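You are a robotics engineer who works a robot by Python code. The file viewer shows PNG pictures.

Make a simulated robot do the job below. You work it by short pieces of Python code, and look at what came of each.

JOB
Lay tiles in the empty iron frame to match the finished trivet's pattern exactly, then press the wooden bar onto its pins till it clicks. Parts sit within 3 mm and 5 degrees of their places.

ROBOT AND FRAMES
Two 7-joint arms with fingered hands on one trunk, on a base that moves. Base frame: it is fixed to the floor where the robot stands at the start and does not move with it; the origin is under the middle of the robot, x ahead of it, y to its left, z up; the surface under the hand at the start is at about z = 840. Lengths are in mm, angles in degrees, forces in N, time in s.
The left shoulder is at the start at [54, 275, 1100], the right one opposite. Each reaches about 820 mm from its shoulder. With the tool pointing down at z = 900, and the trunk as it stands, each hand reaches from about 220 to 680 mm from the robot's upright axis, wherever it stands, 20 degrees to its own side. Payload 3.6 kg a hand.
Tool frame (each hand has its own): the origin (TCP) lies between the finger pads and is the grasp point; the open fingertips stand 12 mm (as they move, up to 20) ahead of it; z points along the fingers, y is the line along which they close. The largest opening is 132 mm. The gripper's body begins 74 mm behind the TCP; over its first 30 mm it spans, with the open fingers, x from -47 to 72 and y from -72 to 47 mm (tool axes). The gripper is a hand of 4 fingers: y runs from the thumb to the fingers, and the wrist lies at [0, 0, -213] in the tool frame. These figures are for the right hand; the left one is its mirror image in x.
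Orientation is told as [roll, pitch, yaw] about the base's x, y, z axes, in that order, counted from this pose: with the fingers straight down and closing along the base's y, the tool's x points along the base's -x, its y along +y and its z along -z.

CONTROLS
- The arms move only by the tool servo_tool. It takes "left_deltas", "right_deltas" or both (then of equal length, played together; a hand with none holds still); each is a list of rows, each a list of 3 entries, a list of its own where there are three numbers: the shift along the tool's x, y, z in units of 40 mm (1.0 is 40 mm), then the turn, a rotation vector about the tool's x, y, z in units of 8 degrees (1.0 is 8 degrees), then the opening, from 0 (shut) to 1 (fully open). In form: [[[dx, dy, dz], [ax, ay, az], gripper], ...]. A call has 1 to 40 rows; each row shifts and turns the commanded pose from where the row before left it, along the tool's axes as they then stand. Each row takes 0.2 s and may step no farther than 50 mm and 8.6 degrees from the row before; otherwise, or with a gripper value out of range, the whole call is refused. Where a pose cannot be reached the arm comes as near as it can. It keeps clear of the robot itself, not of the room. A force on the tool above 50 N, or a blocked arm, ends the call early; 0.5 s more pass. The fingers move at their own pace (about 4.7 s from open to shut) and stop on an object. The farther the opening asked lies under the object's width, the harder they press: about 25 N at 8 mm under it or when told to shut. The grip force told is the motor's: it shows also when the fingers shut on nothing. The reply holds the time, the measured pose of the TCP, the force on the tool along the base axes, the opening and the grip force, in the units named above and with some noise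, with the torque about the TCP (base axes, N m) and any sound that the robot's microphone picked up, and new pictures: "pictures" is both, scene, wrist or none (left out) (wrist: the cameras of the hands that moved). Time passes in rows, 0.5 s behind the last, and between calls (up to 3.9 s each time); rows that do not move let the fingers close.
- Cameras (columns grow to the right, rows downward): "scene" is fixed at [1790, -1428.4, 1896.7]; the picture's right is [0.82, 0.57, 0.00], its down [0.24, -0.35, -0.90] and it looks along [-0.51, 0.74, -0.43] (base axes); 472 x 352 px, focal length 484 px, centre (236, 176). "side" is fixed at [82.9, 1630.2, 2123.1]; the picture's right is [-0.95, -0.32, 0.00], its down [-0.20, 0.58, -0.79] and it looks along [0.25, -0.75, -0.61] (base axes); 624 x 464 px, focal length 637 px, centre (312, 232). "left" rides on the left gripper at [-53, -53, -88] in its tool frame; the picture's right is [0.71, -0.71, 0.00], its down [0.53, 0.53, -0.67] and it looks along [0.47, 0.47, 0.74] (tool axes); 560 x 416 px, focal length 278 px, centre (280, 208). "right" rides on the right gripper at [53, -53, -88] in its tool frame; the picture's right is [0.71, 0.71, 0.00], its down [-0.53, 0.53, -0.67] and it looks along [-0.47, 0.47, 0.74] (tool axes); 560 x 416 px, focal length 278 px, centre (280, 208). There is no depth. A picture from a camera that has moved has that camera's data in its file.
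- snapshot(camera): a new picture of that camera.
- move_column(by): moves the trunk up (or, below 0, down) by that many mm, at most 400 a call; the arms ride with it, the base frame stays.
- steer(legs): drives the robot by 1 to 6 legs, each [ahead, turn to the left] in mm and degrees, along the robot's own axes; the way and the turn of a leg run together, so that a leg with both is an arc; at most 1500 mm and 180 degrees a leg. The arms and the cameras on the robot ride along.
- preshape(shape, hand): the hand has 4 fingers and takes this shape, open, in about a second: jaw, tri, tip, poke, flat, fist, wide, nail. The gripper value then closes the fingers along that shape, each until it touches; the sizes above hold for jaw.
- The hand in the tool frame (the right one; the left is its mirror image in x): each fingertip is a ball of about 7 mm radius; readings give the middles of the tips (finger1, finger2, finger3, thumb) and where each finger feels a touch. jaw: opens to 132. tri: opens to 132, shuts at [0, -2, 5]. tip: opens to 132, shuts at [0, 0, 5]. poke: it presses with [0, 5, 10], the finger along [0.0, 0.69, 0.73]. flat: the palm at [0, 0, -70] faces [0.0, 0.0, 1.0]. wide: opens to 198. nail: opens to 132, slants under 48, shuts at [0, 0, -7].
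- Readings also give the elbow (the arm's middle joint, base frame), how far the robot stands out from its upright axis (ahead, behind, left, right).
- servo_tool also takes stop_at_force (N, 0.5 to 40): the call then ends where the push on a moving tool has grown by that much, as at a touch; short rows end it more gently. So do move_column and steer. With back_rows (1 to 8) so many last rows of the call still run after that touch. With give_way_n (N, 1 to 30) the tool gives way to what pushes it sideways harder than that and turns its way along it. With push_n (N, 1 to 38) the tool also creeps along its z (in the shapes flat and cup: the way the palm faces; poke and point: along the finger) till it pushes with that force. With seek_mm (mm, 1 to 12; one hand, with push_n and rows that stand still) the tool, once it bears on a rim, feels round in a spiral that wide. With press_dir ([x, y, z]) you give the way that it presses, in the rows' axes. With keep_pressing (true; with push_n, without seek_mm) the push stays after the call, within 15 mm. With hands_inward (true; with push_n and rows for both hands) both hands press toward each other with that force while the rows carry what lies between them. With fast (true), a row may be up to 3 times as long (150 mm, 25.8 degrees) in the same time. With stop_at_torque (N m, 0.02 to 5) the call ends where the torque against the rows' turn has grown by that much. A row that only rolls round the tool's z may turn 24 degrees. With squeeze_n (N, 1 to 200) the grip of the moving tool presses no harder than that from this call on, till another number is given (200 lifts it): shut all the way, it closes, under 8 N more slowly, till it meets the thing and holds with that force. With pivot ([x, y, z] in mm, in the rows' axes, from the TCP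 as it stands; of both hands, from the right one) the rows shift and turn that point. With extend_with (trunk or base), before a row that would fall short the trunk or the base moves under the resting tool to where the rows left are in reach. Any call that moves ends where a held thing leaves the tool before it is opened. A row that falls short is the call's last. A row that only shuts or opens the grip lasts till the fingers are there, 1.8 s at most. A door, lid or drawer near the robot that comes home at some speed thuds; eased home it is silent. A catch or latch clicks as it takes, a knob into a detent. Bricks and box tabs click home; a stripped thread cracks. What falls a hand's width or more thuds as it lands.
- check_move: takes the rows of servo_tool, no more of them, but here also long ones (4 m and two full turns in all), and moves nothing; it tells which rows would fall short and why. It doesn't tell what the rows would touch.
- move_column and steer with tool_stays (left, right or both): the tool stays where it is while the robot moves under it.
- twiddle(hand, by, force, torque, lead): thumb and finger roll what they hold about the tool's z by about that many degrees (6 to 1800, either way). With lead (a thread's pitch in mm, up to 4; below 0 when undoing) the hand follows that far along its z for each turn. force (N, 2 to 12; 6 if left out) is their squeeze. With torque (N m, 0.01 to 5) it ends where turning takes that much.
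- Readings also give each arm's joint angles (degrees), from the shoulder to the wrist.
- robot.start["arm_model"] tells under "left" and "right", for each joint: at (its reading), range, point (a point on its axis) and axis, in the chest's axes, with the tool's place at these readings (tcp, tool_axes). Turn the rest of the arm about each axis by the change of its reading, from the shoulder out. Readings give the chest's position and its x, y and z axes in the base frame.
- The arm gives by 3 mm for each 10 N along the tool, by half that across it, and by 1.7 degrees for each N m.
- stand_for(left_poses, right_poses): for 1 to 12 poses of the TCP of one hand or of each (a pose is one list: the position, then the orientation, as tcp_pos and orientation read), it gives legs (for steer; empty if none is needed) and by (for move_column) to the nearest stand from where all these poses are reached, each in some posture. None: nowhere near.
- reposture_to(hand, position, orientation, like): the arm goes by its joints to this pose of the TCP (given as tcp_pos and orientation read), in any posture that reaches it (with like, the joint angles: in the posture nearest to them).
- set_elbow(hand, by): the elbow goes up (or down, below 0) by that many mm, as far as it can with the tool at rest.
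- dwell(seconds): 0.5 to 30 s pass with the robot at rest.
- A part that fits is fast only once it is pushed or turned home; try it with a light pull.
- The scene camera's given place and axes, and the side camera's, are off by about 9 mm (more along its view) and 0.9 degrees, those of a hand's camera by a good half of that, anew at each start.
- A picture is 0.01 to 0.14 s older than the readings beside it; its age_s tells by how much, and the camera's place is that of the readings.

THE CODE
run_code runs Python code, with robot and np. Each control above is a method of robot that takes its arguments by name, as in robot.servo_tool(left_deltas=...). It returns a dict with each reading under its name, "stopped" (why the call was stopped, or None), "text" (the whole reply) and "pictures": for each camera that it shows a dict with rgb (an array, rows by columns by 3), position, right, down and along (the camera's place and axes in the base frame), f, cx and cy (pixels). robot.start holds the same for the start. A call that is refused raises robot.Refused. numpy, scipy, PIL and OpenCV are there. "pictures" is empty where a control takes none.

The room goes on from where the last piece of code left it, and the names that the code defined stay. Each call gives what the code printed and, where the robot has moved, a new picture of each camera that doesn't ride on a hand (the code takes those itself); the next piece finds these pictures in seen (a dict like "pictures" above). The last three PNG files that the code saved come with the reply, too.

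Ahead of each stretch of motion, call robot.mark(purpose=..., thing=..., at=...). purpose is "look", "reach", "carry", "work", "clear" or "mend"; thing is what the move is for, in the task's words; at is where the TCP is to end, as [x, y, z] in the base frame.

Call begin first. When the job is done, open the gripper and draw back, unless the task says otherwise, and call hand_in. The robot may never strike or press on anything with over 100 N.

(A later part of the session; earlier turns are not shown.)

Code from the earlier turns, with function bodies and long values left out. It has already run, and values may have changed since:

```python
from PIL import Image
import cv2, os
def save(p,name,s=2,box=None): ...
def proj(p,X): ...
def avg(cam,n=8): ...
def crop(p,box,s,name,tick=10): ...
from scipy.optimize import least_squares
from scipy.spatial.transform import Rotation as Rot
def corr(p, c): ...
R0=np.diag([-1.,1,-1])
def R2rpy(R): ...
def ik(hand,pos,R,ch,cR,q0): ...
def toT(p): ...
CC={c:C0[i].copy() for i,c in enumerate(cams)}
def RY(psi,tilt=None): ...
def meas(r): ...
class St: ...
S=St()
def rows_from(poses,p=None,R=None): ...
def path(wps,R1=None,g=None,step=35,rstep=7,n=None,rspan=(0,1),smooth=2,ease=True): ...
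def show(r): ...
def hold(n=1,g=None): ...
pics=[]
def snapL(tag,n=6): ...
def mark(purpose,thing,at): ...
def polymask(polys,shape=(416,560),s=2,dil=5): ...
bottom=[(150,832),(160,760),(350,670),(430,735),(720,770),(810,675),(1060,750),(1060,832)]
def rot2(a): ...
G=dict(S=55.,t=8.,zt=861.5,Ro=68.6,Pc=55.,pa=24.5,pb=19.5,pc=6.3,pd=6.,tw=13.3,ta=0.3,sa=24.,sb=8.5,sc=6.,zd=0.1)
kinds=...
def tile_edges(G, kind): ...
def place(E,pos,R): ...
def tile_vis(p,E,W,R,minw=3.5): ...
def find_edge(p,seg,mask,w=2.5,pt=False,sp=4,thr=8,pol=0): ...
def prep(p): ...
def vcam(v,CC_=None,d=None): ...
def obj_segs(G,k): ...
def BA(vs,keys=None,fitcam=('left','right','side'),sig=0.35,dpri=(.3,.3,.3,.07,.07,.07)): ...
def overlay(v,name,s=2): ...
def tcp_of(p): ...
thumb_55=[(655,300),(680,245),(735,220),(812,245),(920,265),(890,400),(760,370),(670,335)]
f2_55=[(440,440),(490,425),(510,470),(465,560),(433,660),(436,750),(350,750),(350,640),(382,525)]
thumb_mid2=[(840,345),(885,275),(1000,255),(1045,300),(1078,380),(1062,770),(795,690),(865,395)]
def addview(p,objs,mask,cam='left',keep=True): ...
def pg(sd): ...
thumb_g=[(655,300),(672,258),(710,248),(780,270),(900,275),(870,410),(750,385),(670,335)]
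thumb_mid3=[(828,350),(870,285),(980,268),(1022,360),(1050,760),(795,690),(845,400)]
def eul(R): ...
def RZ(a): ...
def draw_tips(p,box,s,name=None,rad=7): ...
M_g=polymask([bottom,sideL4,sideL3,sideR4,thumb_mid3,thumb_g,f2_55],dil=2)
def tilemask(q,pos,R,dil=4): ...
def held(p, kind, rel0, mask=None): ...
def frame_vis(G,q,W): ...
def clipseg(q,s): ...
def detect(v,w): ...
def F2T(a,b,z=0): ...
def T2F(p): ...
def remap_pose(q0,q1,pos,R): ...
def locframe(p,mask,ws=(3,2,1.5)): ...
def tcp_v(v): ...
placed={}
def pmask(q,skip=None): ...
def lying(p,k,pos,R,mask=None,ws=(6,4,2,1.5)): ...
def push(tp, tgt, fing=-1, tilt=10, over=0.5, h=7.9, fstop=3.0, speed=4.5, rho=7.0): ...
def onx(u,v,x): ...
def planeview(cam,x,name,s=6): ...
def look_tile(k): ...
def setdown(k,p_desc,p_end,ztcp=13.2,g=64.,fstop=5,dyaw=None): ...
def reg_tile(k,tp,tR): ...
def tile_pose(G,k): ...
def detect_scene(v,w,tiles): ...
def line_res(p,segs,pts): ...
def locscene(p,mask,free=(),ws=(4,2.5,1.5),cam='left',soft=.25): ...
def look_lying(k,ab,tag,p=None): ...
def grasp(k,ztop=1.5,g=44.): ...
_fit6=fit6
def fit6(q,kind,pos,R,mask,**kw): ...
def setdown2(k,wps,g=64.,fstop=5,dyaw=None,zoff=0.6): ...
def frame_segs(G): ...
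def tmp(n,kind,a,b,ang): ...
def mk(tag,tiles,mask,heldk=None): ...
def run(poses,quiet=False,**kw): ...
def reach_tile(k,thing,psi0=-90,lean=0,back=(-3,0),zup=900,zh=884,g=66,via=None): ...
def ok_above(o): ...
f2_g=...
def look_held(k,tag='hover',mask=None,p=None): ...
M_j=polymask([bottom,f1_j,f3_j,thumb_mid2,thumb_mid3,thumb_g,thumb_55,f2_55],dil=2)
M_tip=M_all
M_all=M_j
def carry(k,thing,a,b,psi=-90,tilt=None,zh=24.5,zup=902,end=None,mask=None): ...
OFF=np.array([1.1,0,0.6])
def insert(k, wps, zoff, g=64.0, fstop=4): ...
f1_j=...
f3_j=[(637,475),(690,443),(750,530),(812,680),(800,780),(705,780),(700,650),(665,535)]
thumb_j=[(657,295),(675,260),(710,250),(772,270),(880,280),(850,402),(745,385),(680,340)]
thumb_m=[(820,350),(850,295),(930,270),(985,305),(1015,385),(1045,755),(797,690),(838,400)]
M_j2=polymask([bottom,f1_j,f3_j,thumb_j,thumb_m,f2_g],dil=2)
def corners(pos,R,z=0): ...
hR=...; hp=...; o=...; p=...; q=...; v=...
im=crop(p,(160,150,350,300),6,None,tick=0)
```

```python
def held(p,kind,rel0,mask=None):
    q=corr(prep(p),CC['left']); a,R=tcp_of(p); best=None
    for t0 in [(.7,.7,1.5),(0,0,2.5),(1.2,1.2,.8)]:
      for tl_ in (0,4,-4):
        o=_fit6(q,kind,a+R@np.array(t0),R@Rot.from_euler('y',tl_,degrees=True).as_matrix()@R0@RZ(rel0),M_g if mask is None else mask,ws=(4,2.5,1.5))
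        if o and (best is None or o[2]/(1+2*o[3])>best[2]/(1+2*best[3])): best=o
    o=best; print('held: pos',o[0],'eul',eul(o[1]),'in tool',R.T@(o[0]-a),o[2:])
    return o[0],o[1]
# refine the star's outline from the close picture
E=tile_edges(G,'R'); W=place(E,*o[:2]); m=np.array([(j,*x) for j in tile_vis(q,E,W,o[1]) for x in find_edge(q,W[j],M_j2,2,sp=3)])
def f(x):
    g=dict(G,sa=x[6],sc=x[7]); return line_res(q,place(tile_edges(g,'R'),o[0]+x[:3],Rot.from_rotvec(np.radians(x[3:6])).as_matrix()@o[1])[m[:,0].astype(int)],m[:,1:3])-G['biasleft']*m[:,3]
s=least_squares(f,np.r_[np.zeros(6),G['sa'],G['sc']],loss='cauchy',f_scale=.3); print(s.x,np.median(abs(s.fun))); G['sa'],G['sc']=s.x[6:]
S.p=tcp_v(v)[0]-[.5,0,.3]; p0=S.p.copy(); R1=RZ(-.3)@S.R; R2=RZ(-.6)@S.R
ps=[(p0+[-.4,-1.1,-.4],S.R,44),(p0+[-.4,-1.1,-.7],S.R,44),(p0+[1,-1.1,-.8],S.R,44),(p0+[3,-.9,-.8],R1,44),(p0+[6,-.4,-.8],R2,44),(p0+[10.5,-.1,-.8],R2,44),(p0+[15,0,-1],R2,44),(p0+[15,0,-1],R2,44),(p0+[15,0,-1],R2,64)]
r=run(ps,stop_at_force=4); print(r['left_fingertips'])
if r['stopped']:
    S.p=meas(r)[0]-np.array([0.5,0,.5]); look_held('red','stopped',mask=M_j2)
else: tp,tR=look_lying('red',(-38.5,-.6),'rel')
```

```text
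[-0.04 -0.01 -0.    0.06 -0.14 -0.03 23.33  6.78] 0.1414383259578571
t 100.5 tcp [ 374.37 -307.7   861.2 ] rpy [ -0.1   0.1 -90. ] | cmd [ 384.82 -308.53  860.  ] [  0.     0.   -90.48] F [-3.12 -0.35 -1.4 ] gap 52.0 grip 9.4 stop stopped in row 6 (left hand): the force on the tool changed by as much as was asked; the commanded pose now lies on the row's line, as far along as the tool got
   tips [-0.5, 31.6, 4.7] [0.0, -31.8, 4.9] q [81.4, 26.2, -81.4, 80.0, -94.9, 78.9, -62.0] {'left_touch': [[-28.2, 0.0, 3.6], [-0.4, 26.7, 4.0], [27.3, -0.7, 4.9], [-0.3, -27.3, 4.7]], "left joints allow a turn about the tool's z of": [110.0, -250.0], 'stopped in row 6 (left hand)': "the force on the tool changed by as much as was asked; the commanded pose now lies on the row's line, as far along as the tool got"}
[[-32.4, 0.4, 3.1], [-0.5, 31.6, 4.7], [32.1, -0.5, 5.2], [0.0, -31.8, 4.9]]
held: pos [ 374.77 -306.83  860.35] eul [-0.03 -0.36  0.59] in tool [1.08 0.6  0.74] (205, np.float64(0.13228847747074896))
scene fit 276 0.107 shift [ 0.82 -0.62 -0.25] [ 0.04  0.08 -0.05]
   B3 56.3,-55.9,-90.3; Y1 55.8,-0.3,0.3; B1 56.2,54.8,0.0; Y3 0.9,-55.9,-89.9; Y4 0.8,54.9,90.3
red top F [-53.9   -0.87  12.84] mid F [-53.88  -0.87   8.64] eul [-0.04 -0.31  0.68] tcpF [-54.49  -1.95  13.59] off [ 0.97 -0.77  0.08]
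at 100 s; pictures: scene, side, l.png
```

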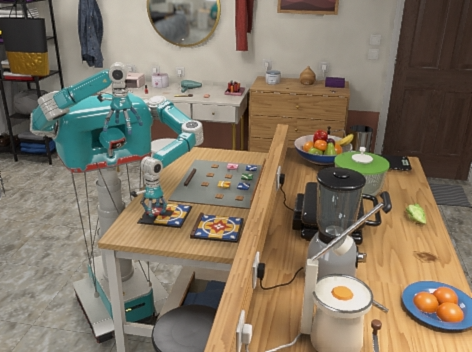

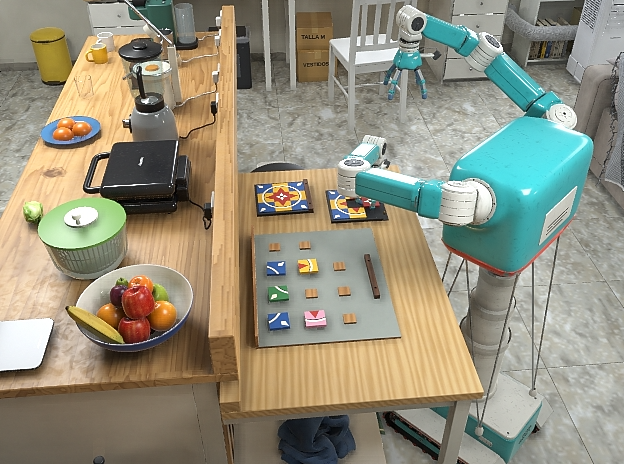

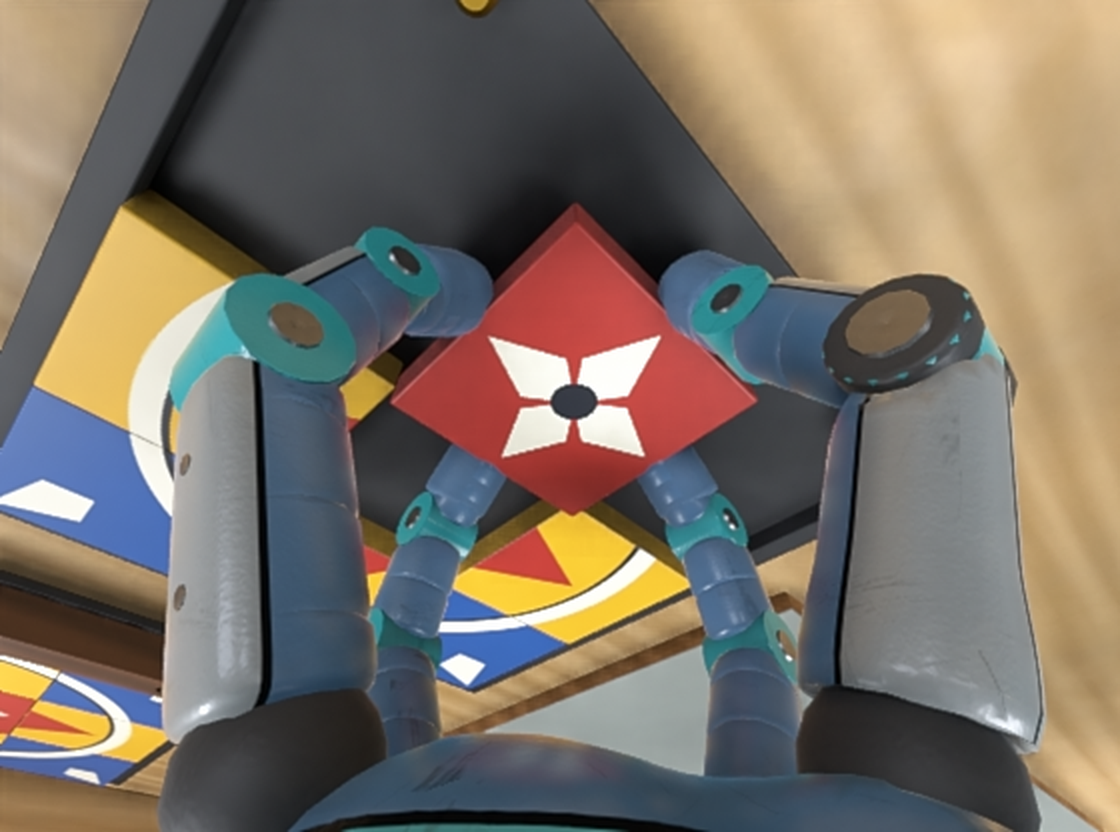

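```python
mark('mend','red centre tile',F2T(-38.5,0,860))
def steerheld(wps,zoff,rel=False,fstop=6):
    ps=[]; a0=tcp_v(S.v)[0]; lever=a0-S.mid
    for a,b,z,y in wps:
        D=RZ(y-S.yaw); x=F2T(a,b)+D@lever+(S.p-a0); x[2]=G['Fzf']+z-zoff; ps.append((x,D@S.R,S.g))
    ps+=[ps[-1]]
    ps+=[(ps[-1][0],ps[-1][1],64.)] if rel else [ps[-1]]
    r=run(ps,stop_at_force=fstop)
    if r['stopped']: S.p=meas(r)[0]-np.array([0.5,0,.5])
    return r
S.p=tcp_v(S.v)[0]-[.3,0,.3]
r=steerheld([(-57,-.8,13,0),(-59,0,13,-3),(-58.5,.7,13,-6),(-55.5,.8,13,-6),(-53.5,.8,13,-6),(-53.5,1.8,13,-6),(-53.5,3.4,13,-6),(-53.5,4.6,13,-6)],zoff=.3)
hp,hR=look_held('red','left',mask=M_j2); print(corners(hp,hR,-4))
for k in('Y3','Y4'): print(k,corners(*placed[k])[:,:2].round(2).tolist())
```

```text
t 103.0 tcp [ 376.2  -302.39  859.9 ] rpy [  0.3  -0.1 -97.4] | cmd [ 374.8  -302.92  859.89] [  0.     0.   -97.21] F [-0.36 -2.03  0.  ] gap 51.1 grip 10.2 stop None
   tips [-0.4, 32.5, 5.2] [0.7, -31.3, 5.2] q [81.4, 27.3, -81.9, 82.0, -95.4, 78.5, -68.3] {'left_mean force': [0.16, -1.51, -0.78], 'left_touch': [[-27.3, 0.4, 5.0], [-0.7, 28.2, 4.9], [27.0, 0.0, 5.4], [-0.3, -27.2, 5.4]], 'right_mean force': [0.01, -0.04, -0.09], "left joints allow a turn about the tool's z of": [100.0, -240.0]}
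held: pos [ 377.53 -302.66  858.62] eul [-0.04 -0.51 -7.49] in tool [0.88 1.15 0.92] (206, np.float64(0.1368211065178802))
scene fit 291 0.158 shift [ 0.41 -0.07  0.48] [ 0.17  0.13 -0.03]
   B3 56.2,-55.8,-90.3; Y1 55.8,-0.3,0.3; B1 56.3,54.7,-0.0; Y3 0.8,-55.6,-89.5; Y4 0.8,55.6,90.2
red top F [-51.77   3.84  11.68] mid F [-51.75   3.82   7.48] eul [-0.11 -0.33 -7.39] tcpF [-53.02   3.11  12.6 ] off [ 1.51 -0.49 -0.1 ]
[[-28.03 -26.9    7.89]
 [-21.02  27.54   7.79]
 [-75.46  34.55   7.47]
 [-82.47 -19.89   7.57]]
Y3 [[-26.35, -83.26], [28.54, -82.76], [28.04, -27.87], [-26.85, -28.37]]
Y4 [[28.16, 83.16], [-26.73, 82.96], [-26.53, 28.07], [28.36, 28.27]]
at 103 s; pictures: scene, side, l.png
```

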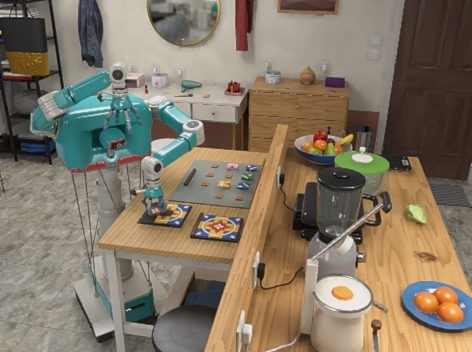

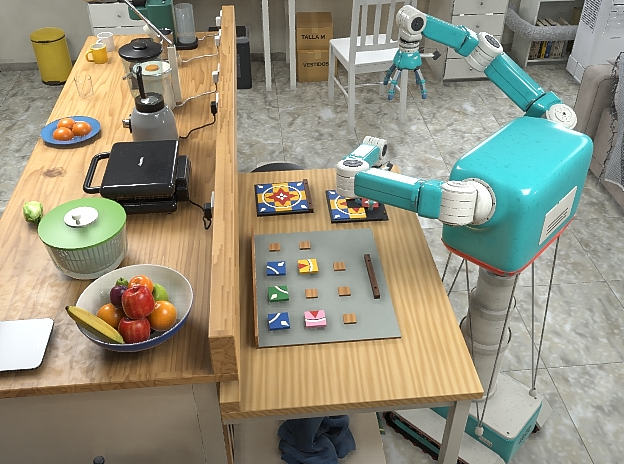

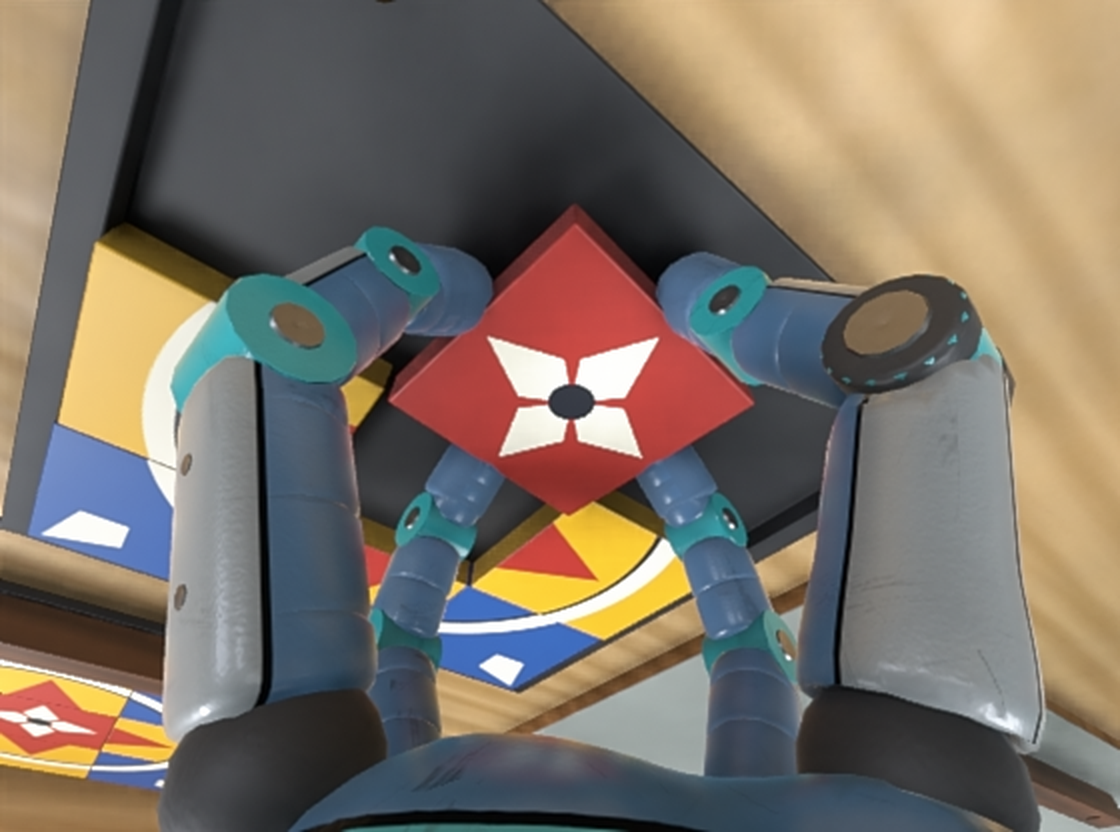

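```python
mark('carry','red centre tile',F2T(-38.5,0,860))
r=steerheld([(-50.7,2.8,13,-5.2),(-49,1.6,13,-2.9),(-46,.5,13,-.9),(-42,.1,13,-.7),(-38.8,0,12.8,-.7)],zoff=.3,rel=True,fstop=5)
if r['stopped']: look_held('red','stopped',mask=M_j2)
else:
    M_all=M_j|polymask([[(128,380),(180,275),(240,258),(315,225),(340,200),(465,235),(465,300),(385,315),(320,385),(365,690),(160,755)]],dil=2)
    tp,tR=look_lying('red',(-38.5,0),'rel'); print(r['left_fingertips'])
```

```text
t 105.3 tcp [ 390.84 -306.66  860.9 ] rpy [  0.1  -0.1 -90.5] | cmd [ 387.83 -306.9   859.69] [  0.     0.   -90.57] F [-0.26 -0.1  -0.2 ] gap 63.7 grip 0.0 stop None
   tips [-0.2, 38.1, 5.3] [-0.3, -39.3, 4.8] q [81.1, 27.4, -81.5, 79.4, -94.9, 78.6, -64.3] {'left_mean force': [0.06, 0.09, -0.18], 'right_mean force': [0.15, -0.18, -0.01], "left joints allow a turn about the tool's z of": [100.0, -240.0]}
red free fit F [-38.46   0.76   8.75] [ 0.08 -0.08 -0.23] (173, np.float64(0.15698433804052525))
scene fit 340 0.11 shift [ 0.15 -0.04 -0.16] [ 0.14  0.09 -0.02]
   B3 56.3,-55.8,-90.3; Y1 55.8,-0.3,0.3; B1 56.3,54.8,-0.0; Y3 0.6,-55.6,-89.3; Y4 0.9,56.0,90.2; red -38.5,0.8,-0.2
tcpF [-39.75  -0.53  12.5 ] off [ 1.75 -0.17  0.  ]
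[[-37.6, -0.4, 4.3], [-0.2, 38.1, 5.3], [38.0, 0.4, 5.8], [-0.3, -39.3, 4.8]]
at 105 s; pictures: scene, side, l.png
```

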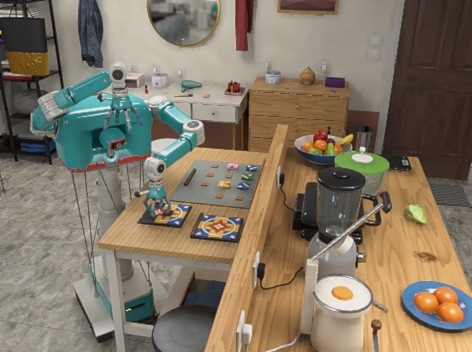

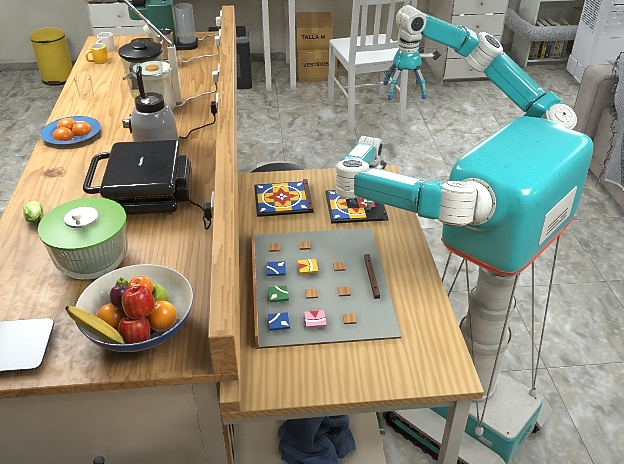

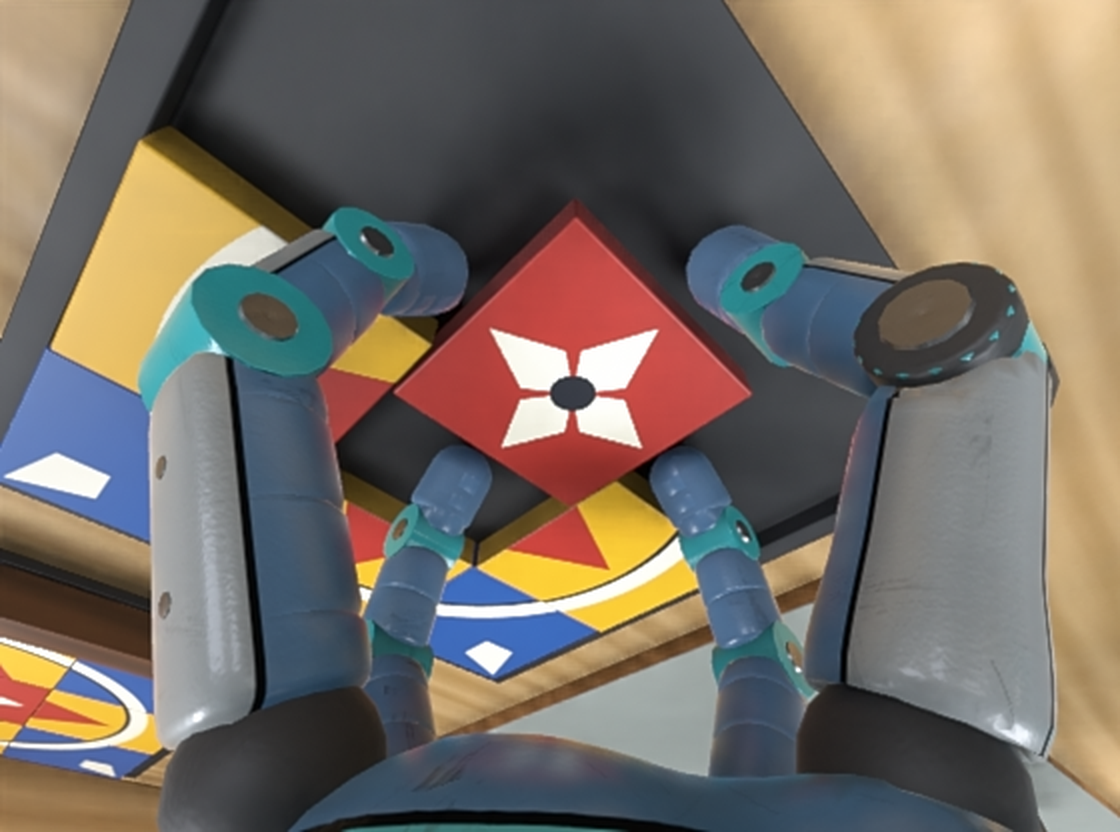

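```python
S.off=np.array([0.9,0.1,0.2]); mark('work','red centre tile',F2T(3,0,871))
r=push(tp,F2T(0.9,0.2),tilt=16,over=0.4,rho=6.6,h=8.4)
tp,tR=look_lying('red',(0.8,0.2) if not r['stopped'] else (T2F(meas(r)[0])[0]-2,0.3),'push')
pr=toT(avg('right',8)); crop(pr,(235,40,375,170),7,'c.png');
```

```text
t 108.4 tcp [ 432.37 -304.28  871.7 ] rpy [ 15.8   0.  -90.5] | cmd [ 431.8  -306.5   870.95] [ 16.     0.   -90.57] F [-1.06  0.81 -0.2 ] gap 64.6 grip 0.0 stop None
   tips [-0.2, 38.1, 5.3] [-0.2, -40.2, 4.5] q [86.0, 27.2, -87.9, 81.3, -103.8, 82.1, -58.8] {'left_touch': [None, None, None, [0.7, -33.6, 6.7]], "left joints allow a turn about the tool's z of": [110.0, -260.0]}
red free fit F [-0.48  0.39  8.28] [-0.12 -0.21 -0.38] (156, np.float64(0.11493876718909503))
scene fit 290 0.081 shift [ 1.63 -0.24  0.02] [0.07 0.11 0.03]
   B3 56.1,-55.7,-90.2; Y1 56.1,-0.4,0.3; B1 56.3,54.8,0.0; Y3 0.4,-55.5,-89.2; Y4 0.9,56.1,90.1; red 0.8,0.1,-0.1
tcpF [ 3.64  0.47 24.17] off [1.17 0.39 0.41]
at 108 s; pictures: scene, side, l.png, c.png
```

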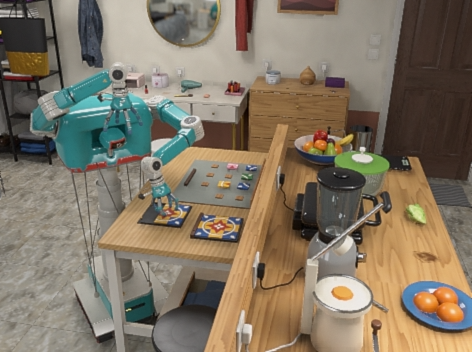

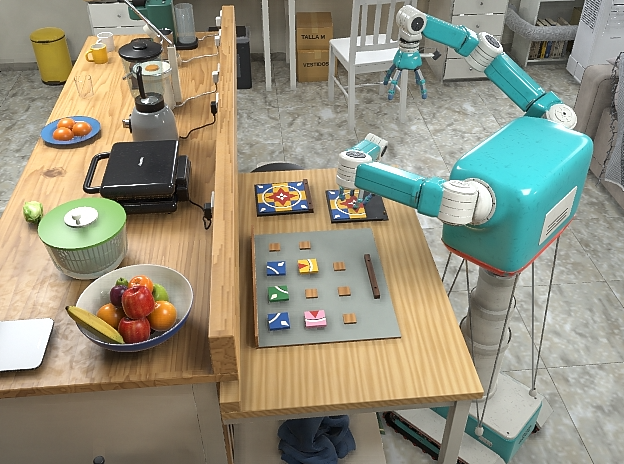

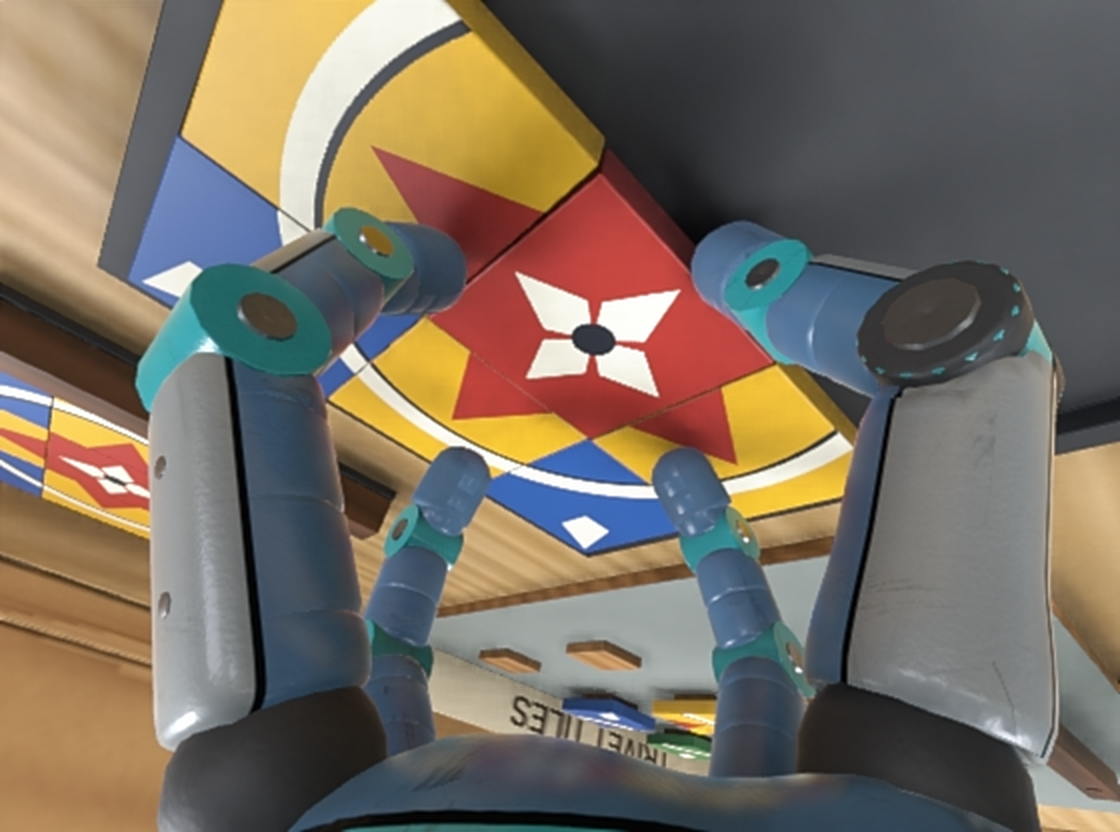

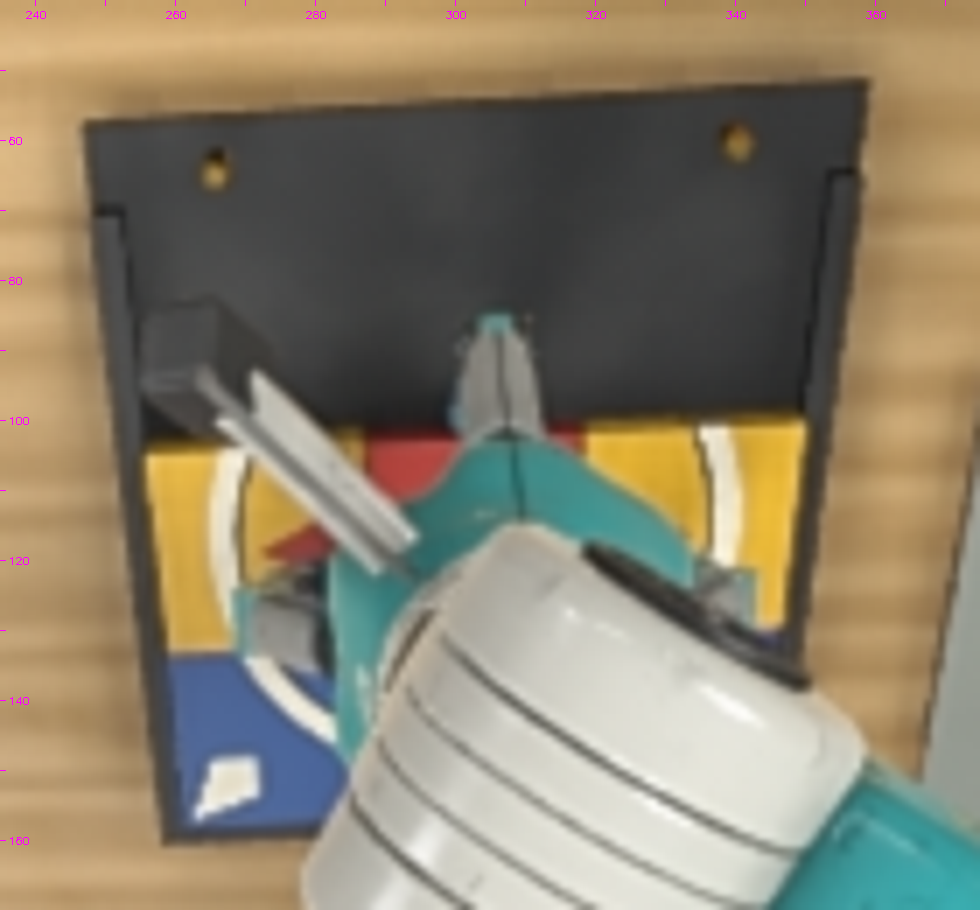

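```python
M_all=M_tip
mark('reach','blue corner tile',tile_pose(G,'B2')[0]+[0,0,2])
r=run(path([S.p+[-3,0,20],S.p+[30,45,40]],RY(-91,[0,-6,0]),step=30))
r=robot.preshape(shape='tip',hand='left'); S.r=r; S.g=132.
o=reach_tile('B2','blue corner tile',lean=4.5,zup=914,zh=917); print(S.r['left_fingertips'])
```

```text
t 109.7 tcp [ 463.1  -261.74  913.  ] rpy [  6.4  -0.1 -91.1] | cmd [ 461.8  -261.5   910.95] [  6.     0.1  -90.99] F [ 0.26  0.32 -0.4 ] gap 63.2 grip 0.0 stop None
   tips [-0.2, 38.1, 5.3] [0.0, -37.4, 4.5] q [84.9, 41.3, -82.2, 90.3, -94.9, 81.9, -66.5] {"left joints allow a turn about the tool's z of": [100.0, -240.0]}
t 113.5 tcp [716.51  10.84 918.6 ] rpy [  0.    4.6 -92.5] | cmd [714.61  10.38 917.  ] [  0.     4.5  -92.59] F [-0.36  0.16 -0.4 ] gap 65.6 grip 0.0 stop None
   tips [-0.6, 38.7, 5.4] [0.2, -39.2, 5.7] q [71.4, 80.9, -80.9, 80.8, -82.7, 79.0, -120.1] {"left joints allow a turn about the tool's z of": [50.0, -290.0]}
B2 [715.09  10.26 862.98] [-0.11  0.1  -3.02] (94, np.float64(0.054068668462444916)) tcp [716.87  10.55 918.23] [ -0.     4.6  -92.53] tile-tcp [ -1.78  -0.3  -55.24]
dyaw -0.4905029075024743
[[-92.9, 0.1, -6.9], [-0.6, 38.7, 5.4], [92.3, 0.2, -5.5], [0.2, -39.2, 5.7]]
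at 114 s; pictures: scene, side, l.png
```

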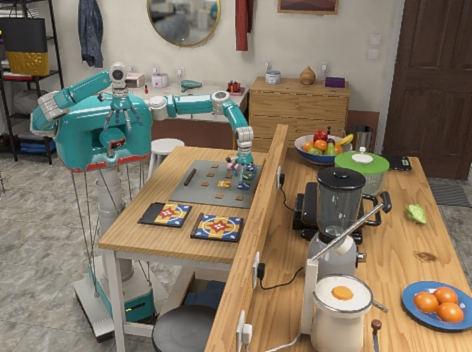

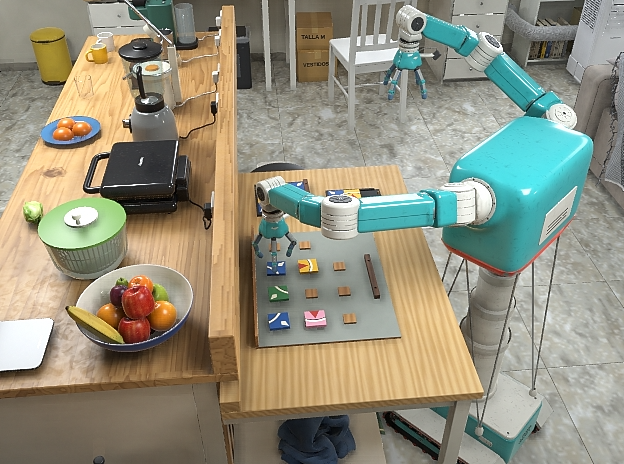

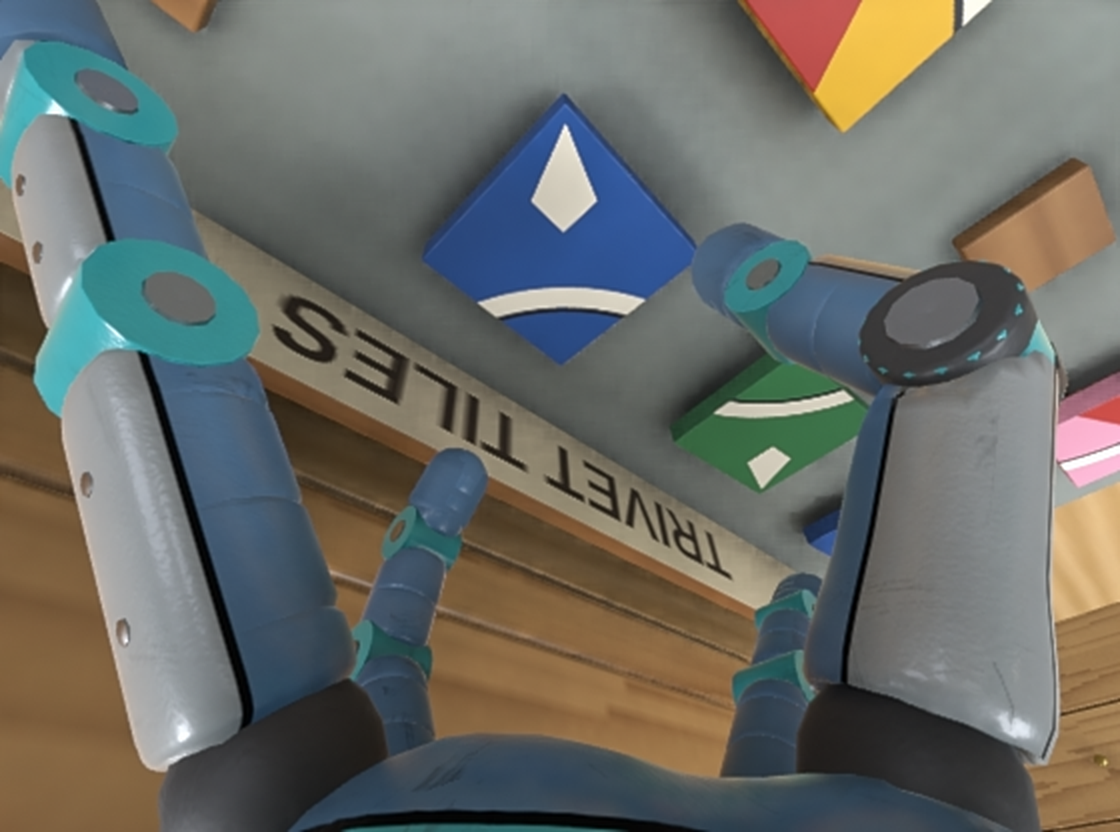

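```python
def grasp(k,ztop=1.5,g=44.,xy=None):
    tgt=S.p+S.rel+[0,0,ztop]; tgt[:2]-=S.R[:2,2]*5; tgt[2]=np.clip(tgt[2],864.5,865.2)
    if xy is not None: tgt[:2]=xy
    R=RZ(S.dyaw)@S.R; ps=[(tgt+[0,0,z],R,S.g) for z in ((42,26) if S.p[2]>900 else ())+(11,4,0,0)]
    r=run(ps+[(tgt,R,g)]*2,squeeze_n=10); print(r['left_fingertips'])
    p=snapL('grip'+k); save(p,'l.png')
    S.rel0=kinds[k][1]-90*np.round(R2rpy(S.R)[2]/90)
    return held(p,kinds[k][0],S.rel0,M_all)
o=grasp('B2',xy=(714.0,9.7))
OFF=np.array([1.1,0,0.2])
if S.r['left_grasp_force']>7 and 48<S.r['left_finger_gap']<55:
    o=carry('B2','blue corner tile',-58,32,psi=-180,tilt=[0,-6,0],zh=26,zup=908,end=(-55,32))
```

```text
t 116.2 tcp [715.28  11.28 865.7 ] rpy [  0.1   4.7 -93. ] | cmd [714.    9.7 864.5] [  0.     4.5  -93.08] F [-0.89 -0.04  0.3 ] gap 51.6 grip 9.7 stop None
   tips [0.0, 31.2, 5.0] [-0.1, -32.3, 5.1] q [66.4, 77.6, -82.0, 78.8, -84.6, 73.2, -120.3] {'left_mean force': [-0.23, 0.04, -0.08], 'left_touch': [None, [0.3, 26.4, 4.6], None, [-0.6, -28.0, 5.7]], 'right_mean force': [0.02, -0.01, -0.04], "left joints allow a turn about the tool's z of": [50.0, -290.0]}
[[-80.8, 0.1, 2.0], [0.0, 31.2, 5.0], [82.9, 0.2, -0.3], [-0.1, -32.3, 5.1]]
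held: pos [714.93   9.32 865.56] eul [ -1.47   0.34 176.87] in tool [-1.2   0.39  1.23] (173, np.float64(0.08182282429092363))
t 120.8 tcp [ 371.84 -273.57  872.6 ] rpy [  0.1   6.2 180. ] | cmd [ 370.26 -274.52  872.99] [ -0.01   6.   179.9 ] F [-0.1   0.26 -1.7 ] gap 51.6 grip 9.7 stop None
   tips [0.0, 31.2, 5.0] [-0.1, -32.3, 5.1] q [83.8, 30.5, -84.6, 93.0, -99.0, 80.9, -141.7] {'left_touch': [None, [0.5, 26.8, 5.2], None, [0.0, -28.1, 5.1]], "left joints allow a turn about the tool's z of": [30.0, -330.0]}
[[-83.1, 0.7, 0.8], [0.0, 31.2, 5.0], [75.7, -0.1, 3.3], [-0.1, -32.3, 5.1]]
held: pos [ 370.25 -273.75  873.01] eul [-3.17  0.26 89.93] in tool [-1.26  0.39  1.18] (219, np.float64(0.11690974179586493))
scene fit 183 0.108 shift [-0.1   0.46 -0.66] [ 0.1   0.09 -0.04]
   B3 56.2,-55.8,-90.2; Y1 56.0,-0.4,0.3; B1 56.2,54.8,0.0; Y3 0.5,-55.6,-89.2; Y4 0.9,56.0,90.1; red 0.9,0.0,-0.1
B2 top F [-59.19  33.47  25.03] mid F [-58.96  33.46  20.84] eul [-0.17 -3.13  0.04] tcpF [-58.07  33.86  26.34] off [1.03 1.86 0.54]
at 121 s; pictures: scene, side, l.png
```

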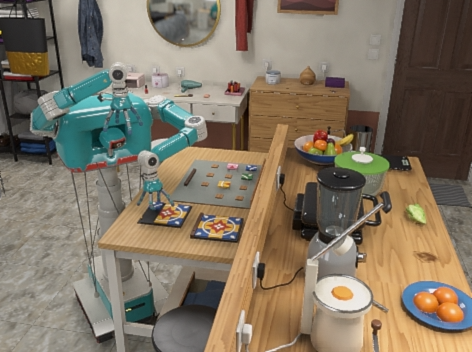

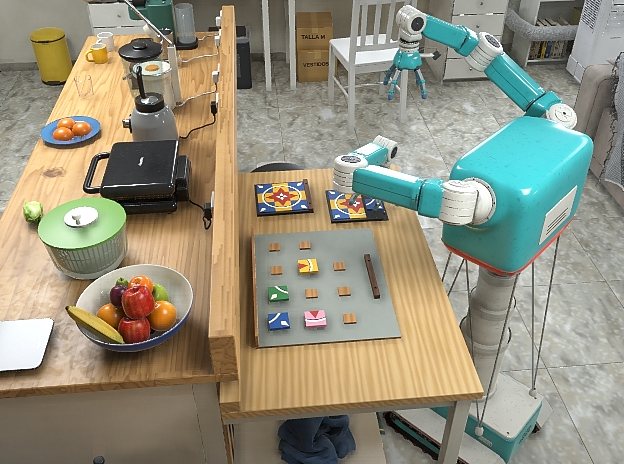

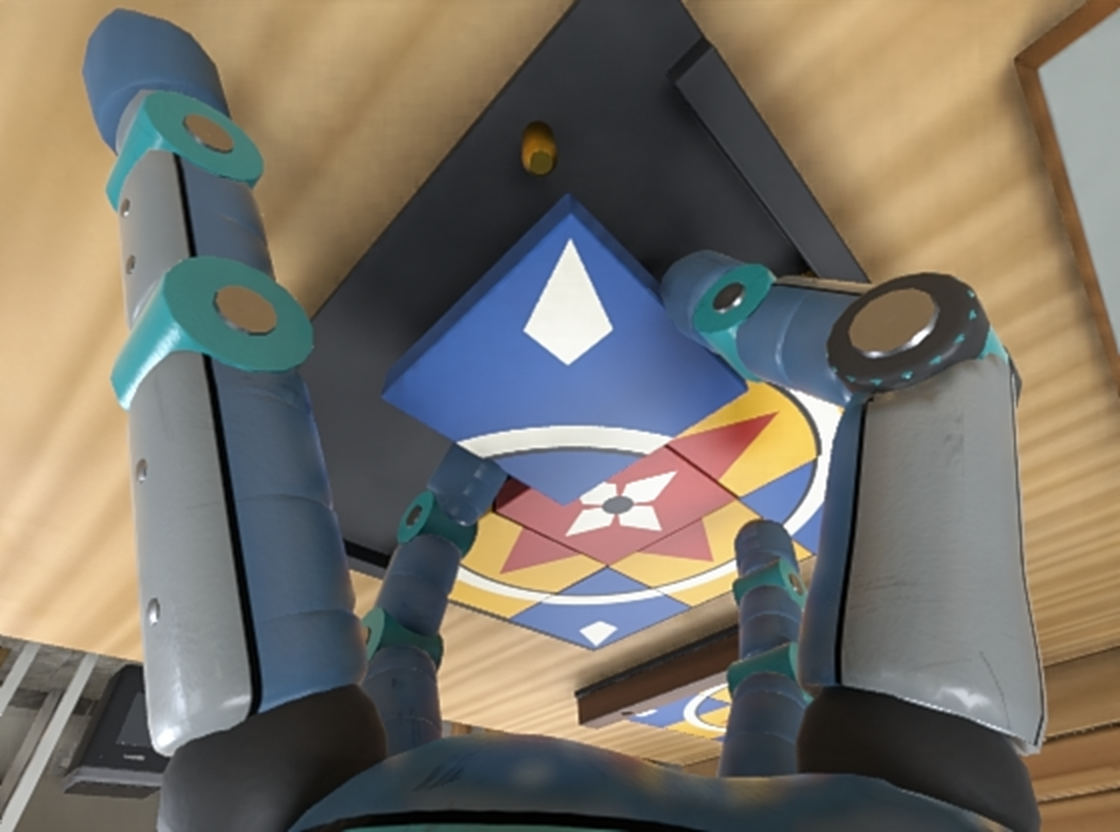

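```python
o=setdown2('B2',[(-58,32.5,21),(-57.8,32,16.5),(-57.8,32,13.8),(-56.5,32,13.1),(-54.7,32,13.1)],zoff=.2)
```

```text
t 123.5 tcp [ 375.77 -274.57  861.4 ] rpy [  0.1   6.2 180. ] | cmd [ 374.52 -275.98  860.09] [ -0.01   6.   179.81] F [1.24 0.32 0.3 ] gap 63.6 grip 0.0 stop None
   tips [0.3, 37.8, 4.2] [-0.4, -38.0, 5.8] q [82.8, 30.0, -85.4, 91.7, -100.0, 79.8, -142.4] {'left_mean force': [0.08, -0.37, -0.26], 'right_mean force': [0.25, -0.01, 0.0], "left joints allow a turn about the tool's z of": [30.0, -330.0]}
[[-92.7, -0.4, -6.6], [0.3, 37.8, 4.2], [91.1, 0.1, -4.9], [-0.4, -38.0, 5.8]]
B2 free fit F [-55.01  31.02   9.33] [ 0.07 -0.14 89.95] (198, np.float64(0.06895909797256647))
scene fit 285 0.077 shift [-0.2   1.45 -0.69] [ 0.11  0.08 -0.02]
   B3 56.2,-55.9,-90.3; Y1 56.0,-0.5,0.2; B1 56.2,54.8,0.0; Y3 0.5,-55.8,-89.2; Y4 0.8,55.9,90.1; red 0.9,0.0,0.1; B2 -55.1,32.6,90.0
tcpF [-54.57  33.2   13.72] off [0.27 2.66 0.82]
at 124 s; pictures: scene, side, l.png
```

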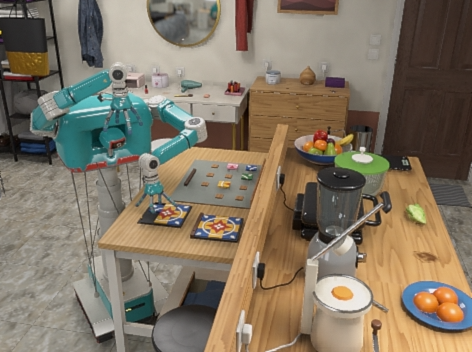

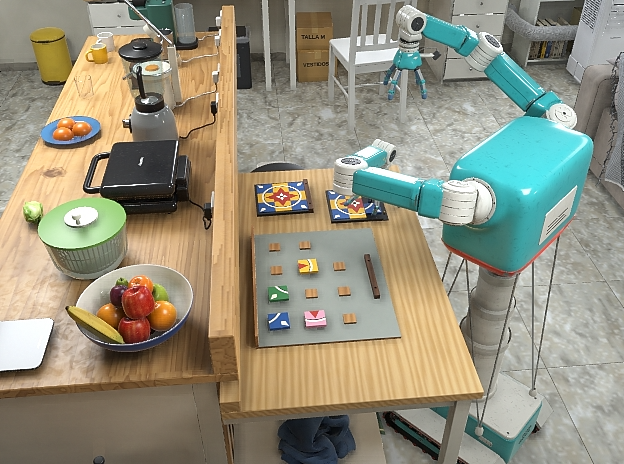

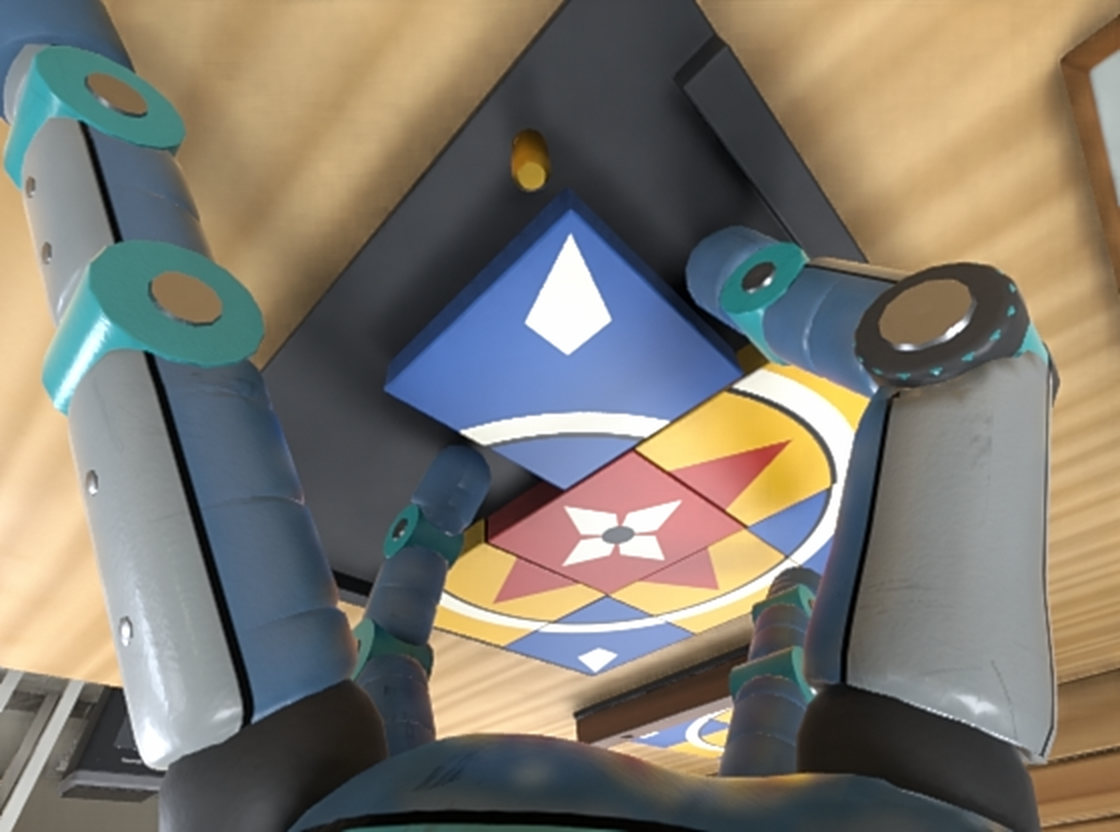

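```python
S.off=np.array([0.6,2.2,0.4]); mark('work','blue corner tile',F2T(-55,60,867))
r=push(F2T(-55.3,32.6),F2T(-54.9,56.2),fing=1,over=0.6,rho=6.5,h=8.3,fstop=4)
tp,tR=look_lying('B2',(-54.6,56),'push')
```

```text
t 125.7 tcp [ 376.15 -247.87  867.3 ] rpy [-10.    0.3 179.9] | cmd [ 373.9  -248.33  866.79] [-10.    -0.   179.81] F [-0.11 -0.5  -0.8 ] gap 64.2 grip 0.0 stop None
   tips [0.0, 39.4, 4.9] [-0.4, -38.0, 5.8] q [82.2, 30.3, -83.7, 87.4, -89.3, 85.9, -149.1] {'left_touch': [None, [0.2, 33.7, 5.9], None, None], "left joints allow a turn about the tool's z of": [20.0, -320.0]}
B2 free fit F [-54.77  55.13  10.05] [-0.63 -1.1  91.08] (125, np.float64(0.10795375689814832))
scene fit 190 0.081 shift [-0.42  0.86 -0.46] [-0.01  0.04  0.  ]
   B3 56.3,-55.9,-90.3; Y1 56.1,-0.5,0.1; B1 56.2,54.8,0.0; Y3 0.4,-55.9,-89.1; Y4 0.7,56.0,90.1; red 0.9,0.0,-0.1; B2 -54.7,55.6,90.8
tcpF [-54.66  60.09  20.28] off [0.83 1.9  0.68]
at 126 s; pictures: scene, side, l.png
```

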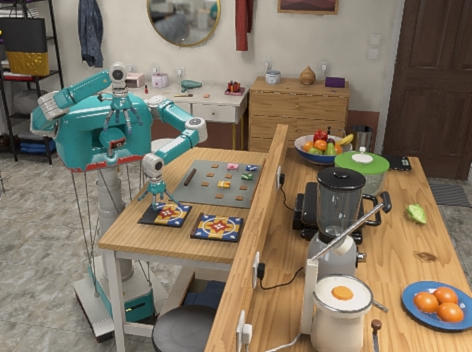

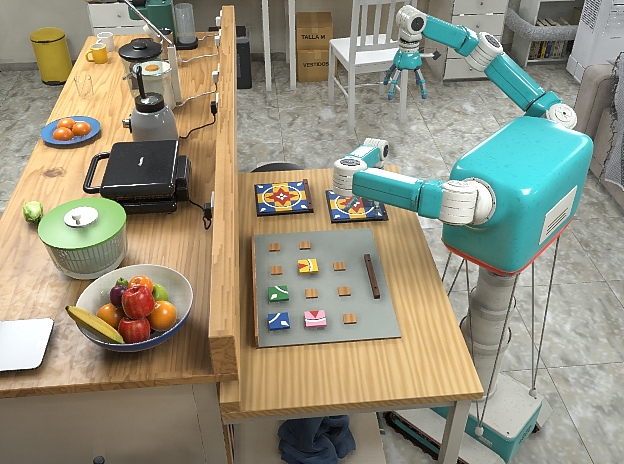

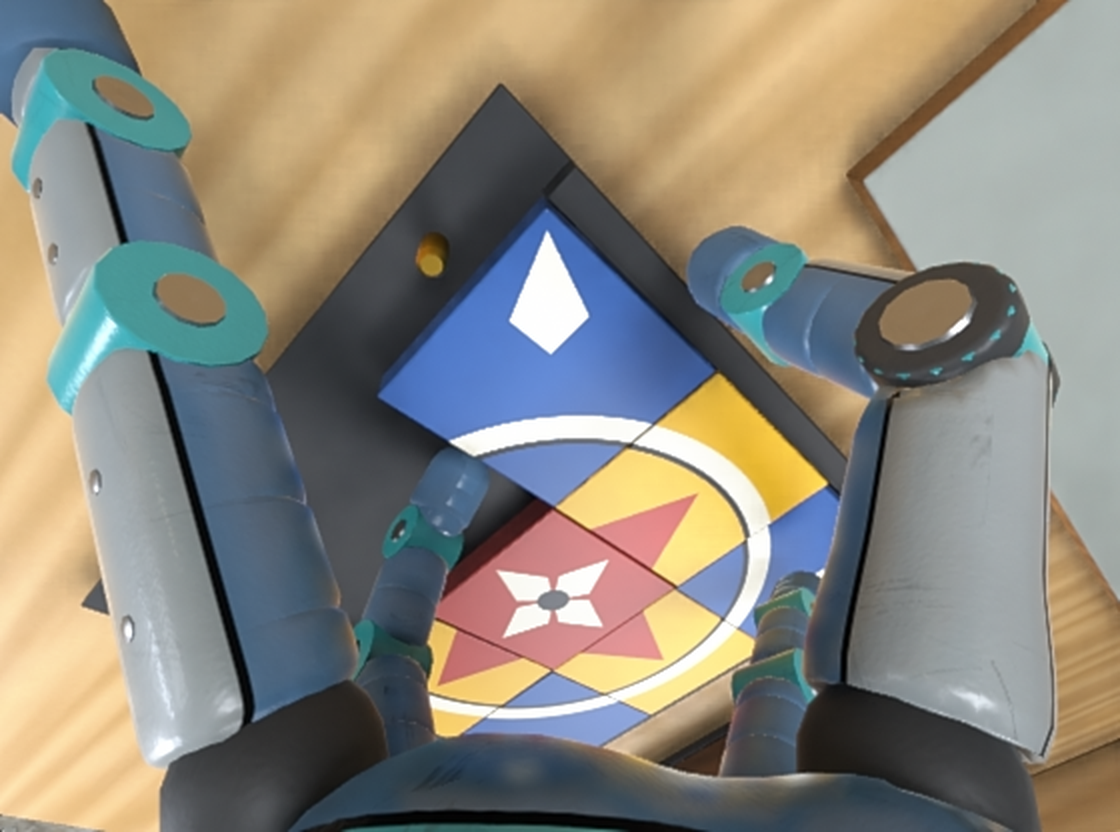

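```python
r=run([(S.p+[0,1.4,0],S.R,S.g)]*2,stop_at_force=4)
if r['stopped']: S.p=meas(r)[0]-[1,1,.6]
tp,tR=look_lying('B2',(-54.6,56),'snug')
o=reach_tile('B4','blue corner tile',lean=-4.5,back=(0,-8),zup=905,zh=895,g=64)
```

```text
t 126.3 tcp [ 376.13 -247.43  868.2 ] rpy [-10.    0.3 179.9] | cmd [ 373.9  -246.93  866.79] [-10.    -0.   179.81] F [-0.58 -1.05 -0.4 ] gap 64.8 grip 0.0 stop None
   tips [0.0, 39.4, 4.9] [-0.4, -38.0, 5.8] q [82.2, 30.6, -83.6, 87.8, -89.3, 85.9, -149.0] {'left_touch': [None, [0.0, 34.0, 7.0], None, None], "left joints allow a turn about the tool's z of": [20.0, -320.0]}
B2 free fit F [-51.92  54.24   5.72] [ 0.4   0.6  89.75] (114, np.float64(0.06793492189932444))
scene fit 186 0.071 shift [-0.08  0.67  0.37] [-0.02  0.02 -0.05]
   B3 56.4,-55.8,-90.3; Y1 56.1,-0.7,0.1; B1 56.2,54.8,0.0; Y3 0.3,-55.9,-89.1; Y4 0.8,56.0,90.0; red 0.8,0.0,-0.3; B2 -54.6,56.1,90.0
tcpF [-54.5   61.57  20.86] off [0.99 1.98 1.26]
t 131.1 tcp [719.56 229.61 897.9 ] rpy [ -0.1  -4.5 -87.1] | cmd [718.99 229.46 895.  ] [  0.    -4.5  -86.83] F [ 0.3   0.42 -0.8 ] gap 64.3 grip 0.1 stop None
   tips [0.0, 39.4, 4.9] [-0.4, -38.0, 5.8] q [51.6, 108.9, -84.5, 86.4, -61.6, 56.8, -148.2] {"left joints allow a turn about the tool's z of": [20.0, -320.0]}
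B4 [719.11 228.46 863.99] [0.08 0.25 3.03] (65, np.float64(0.06982296650453704)) tcp [720.48 229.31 898.  ] [ -0.02  -4.62 -87.06] tile-tcp [ -1.37  -0.85 -34.01]
dyaw 0.09198916260316992
at 131 s; pictures: scene, side, l.png
```

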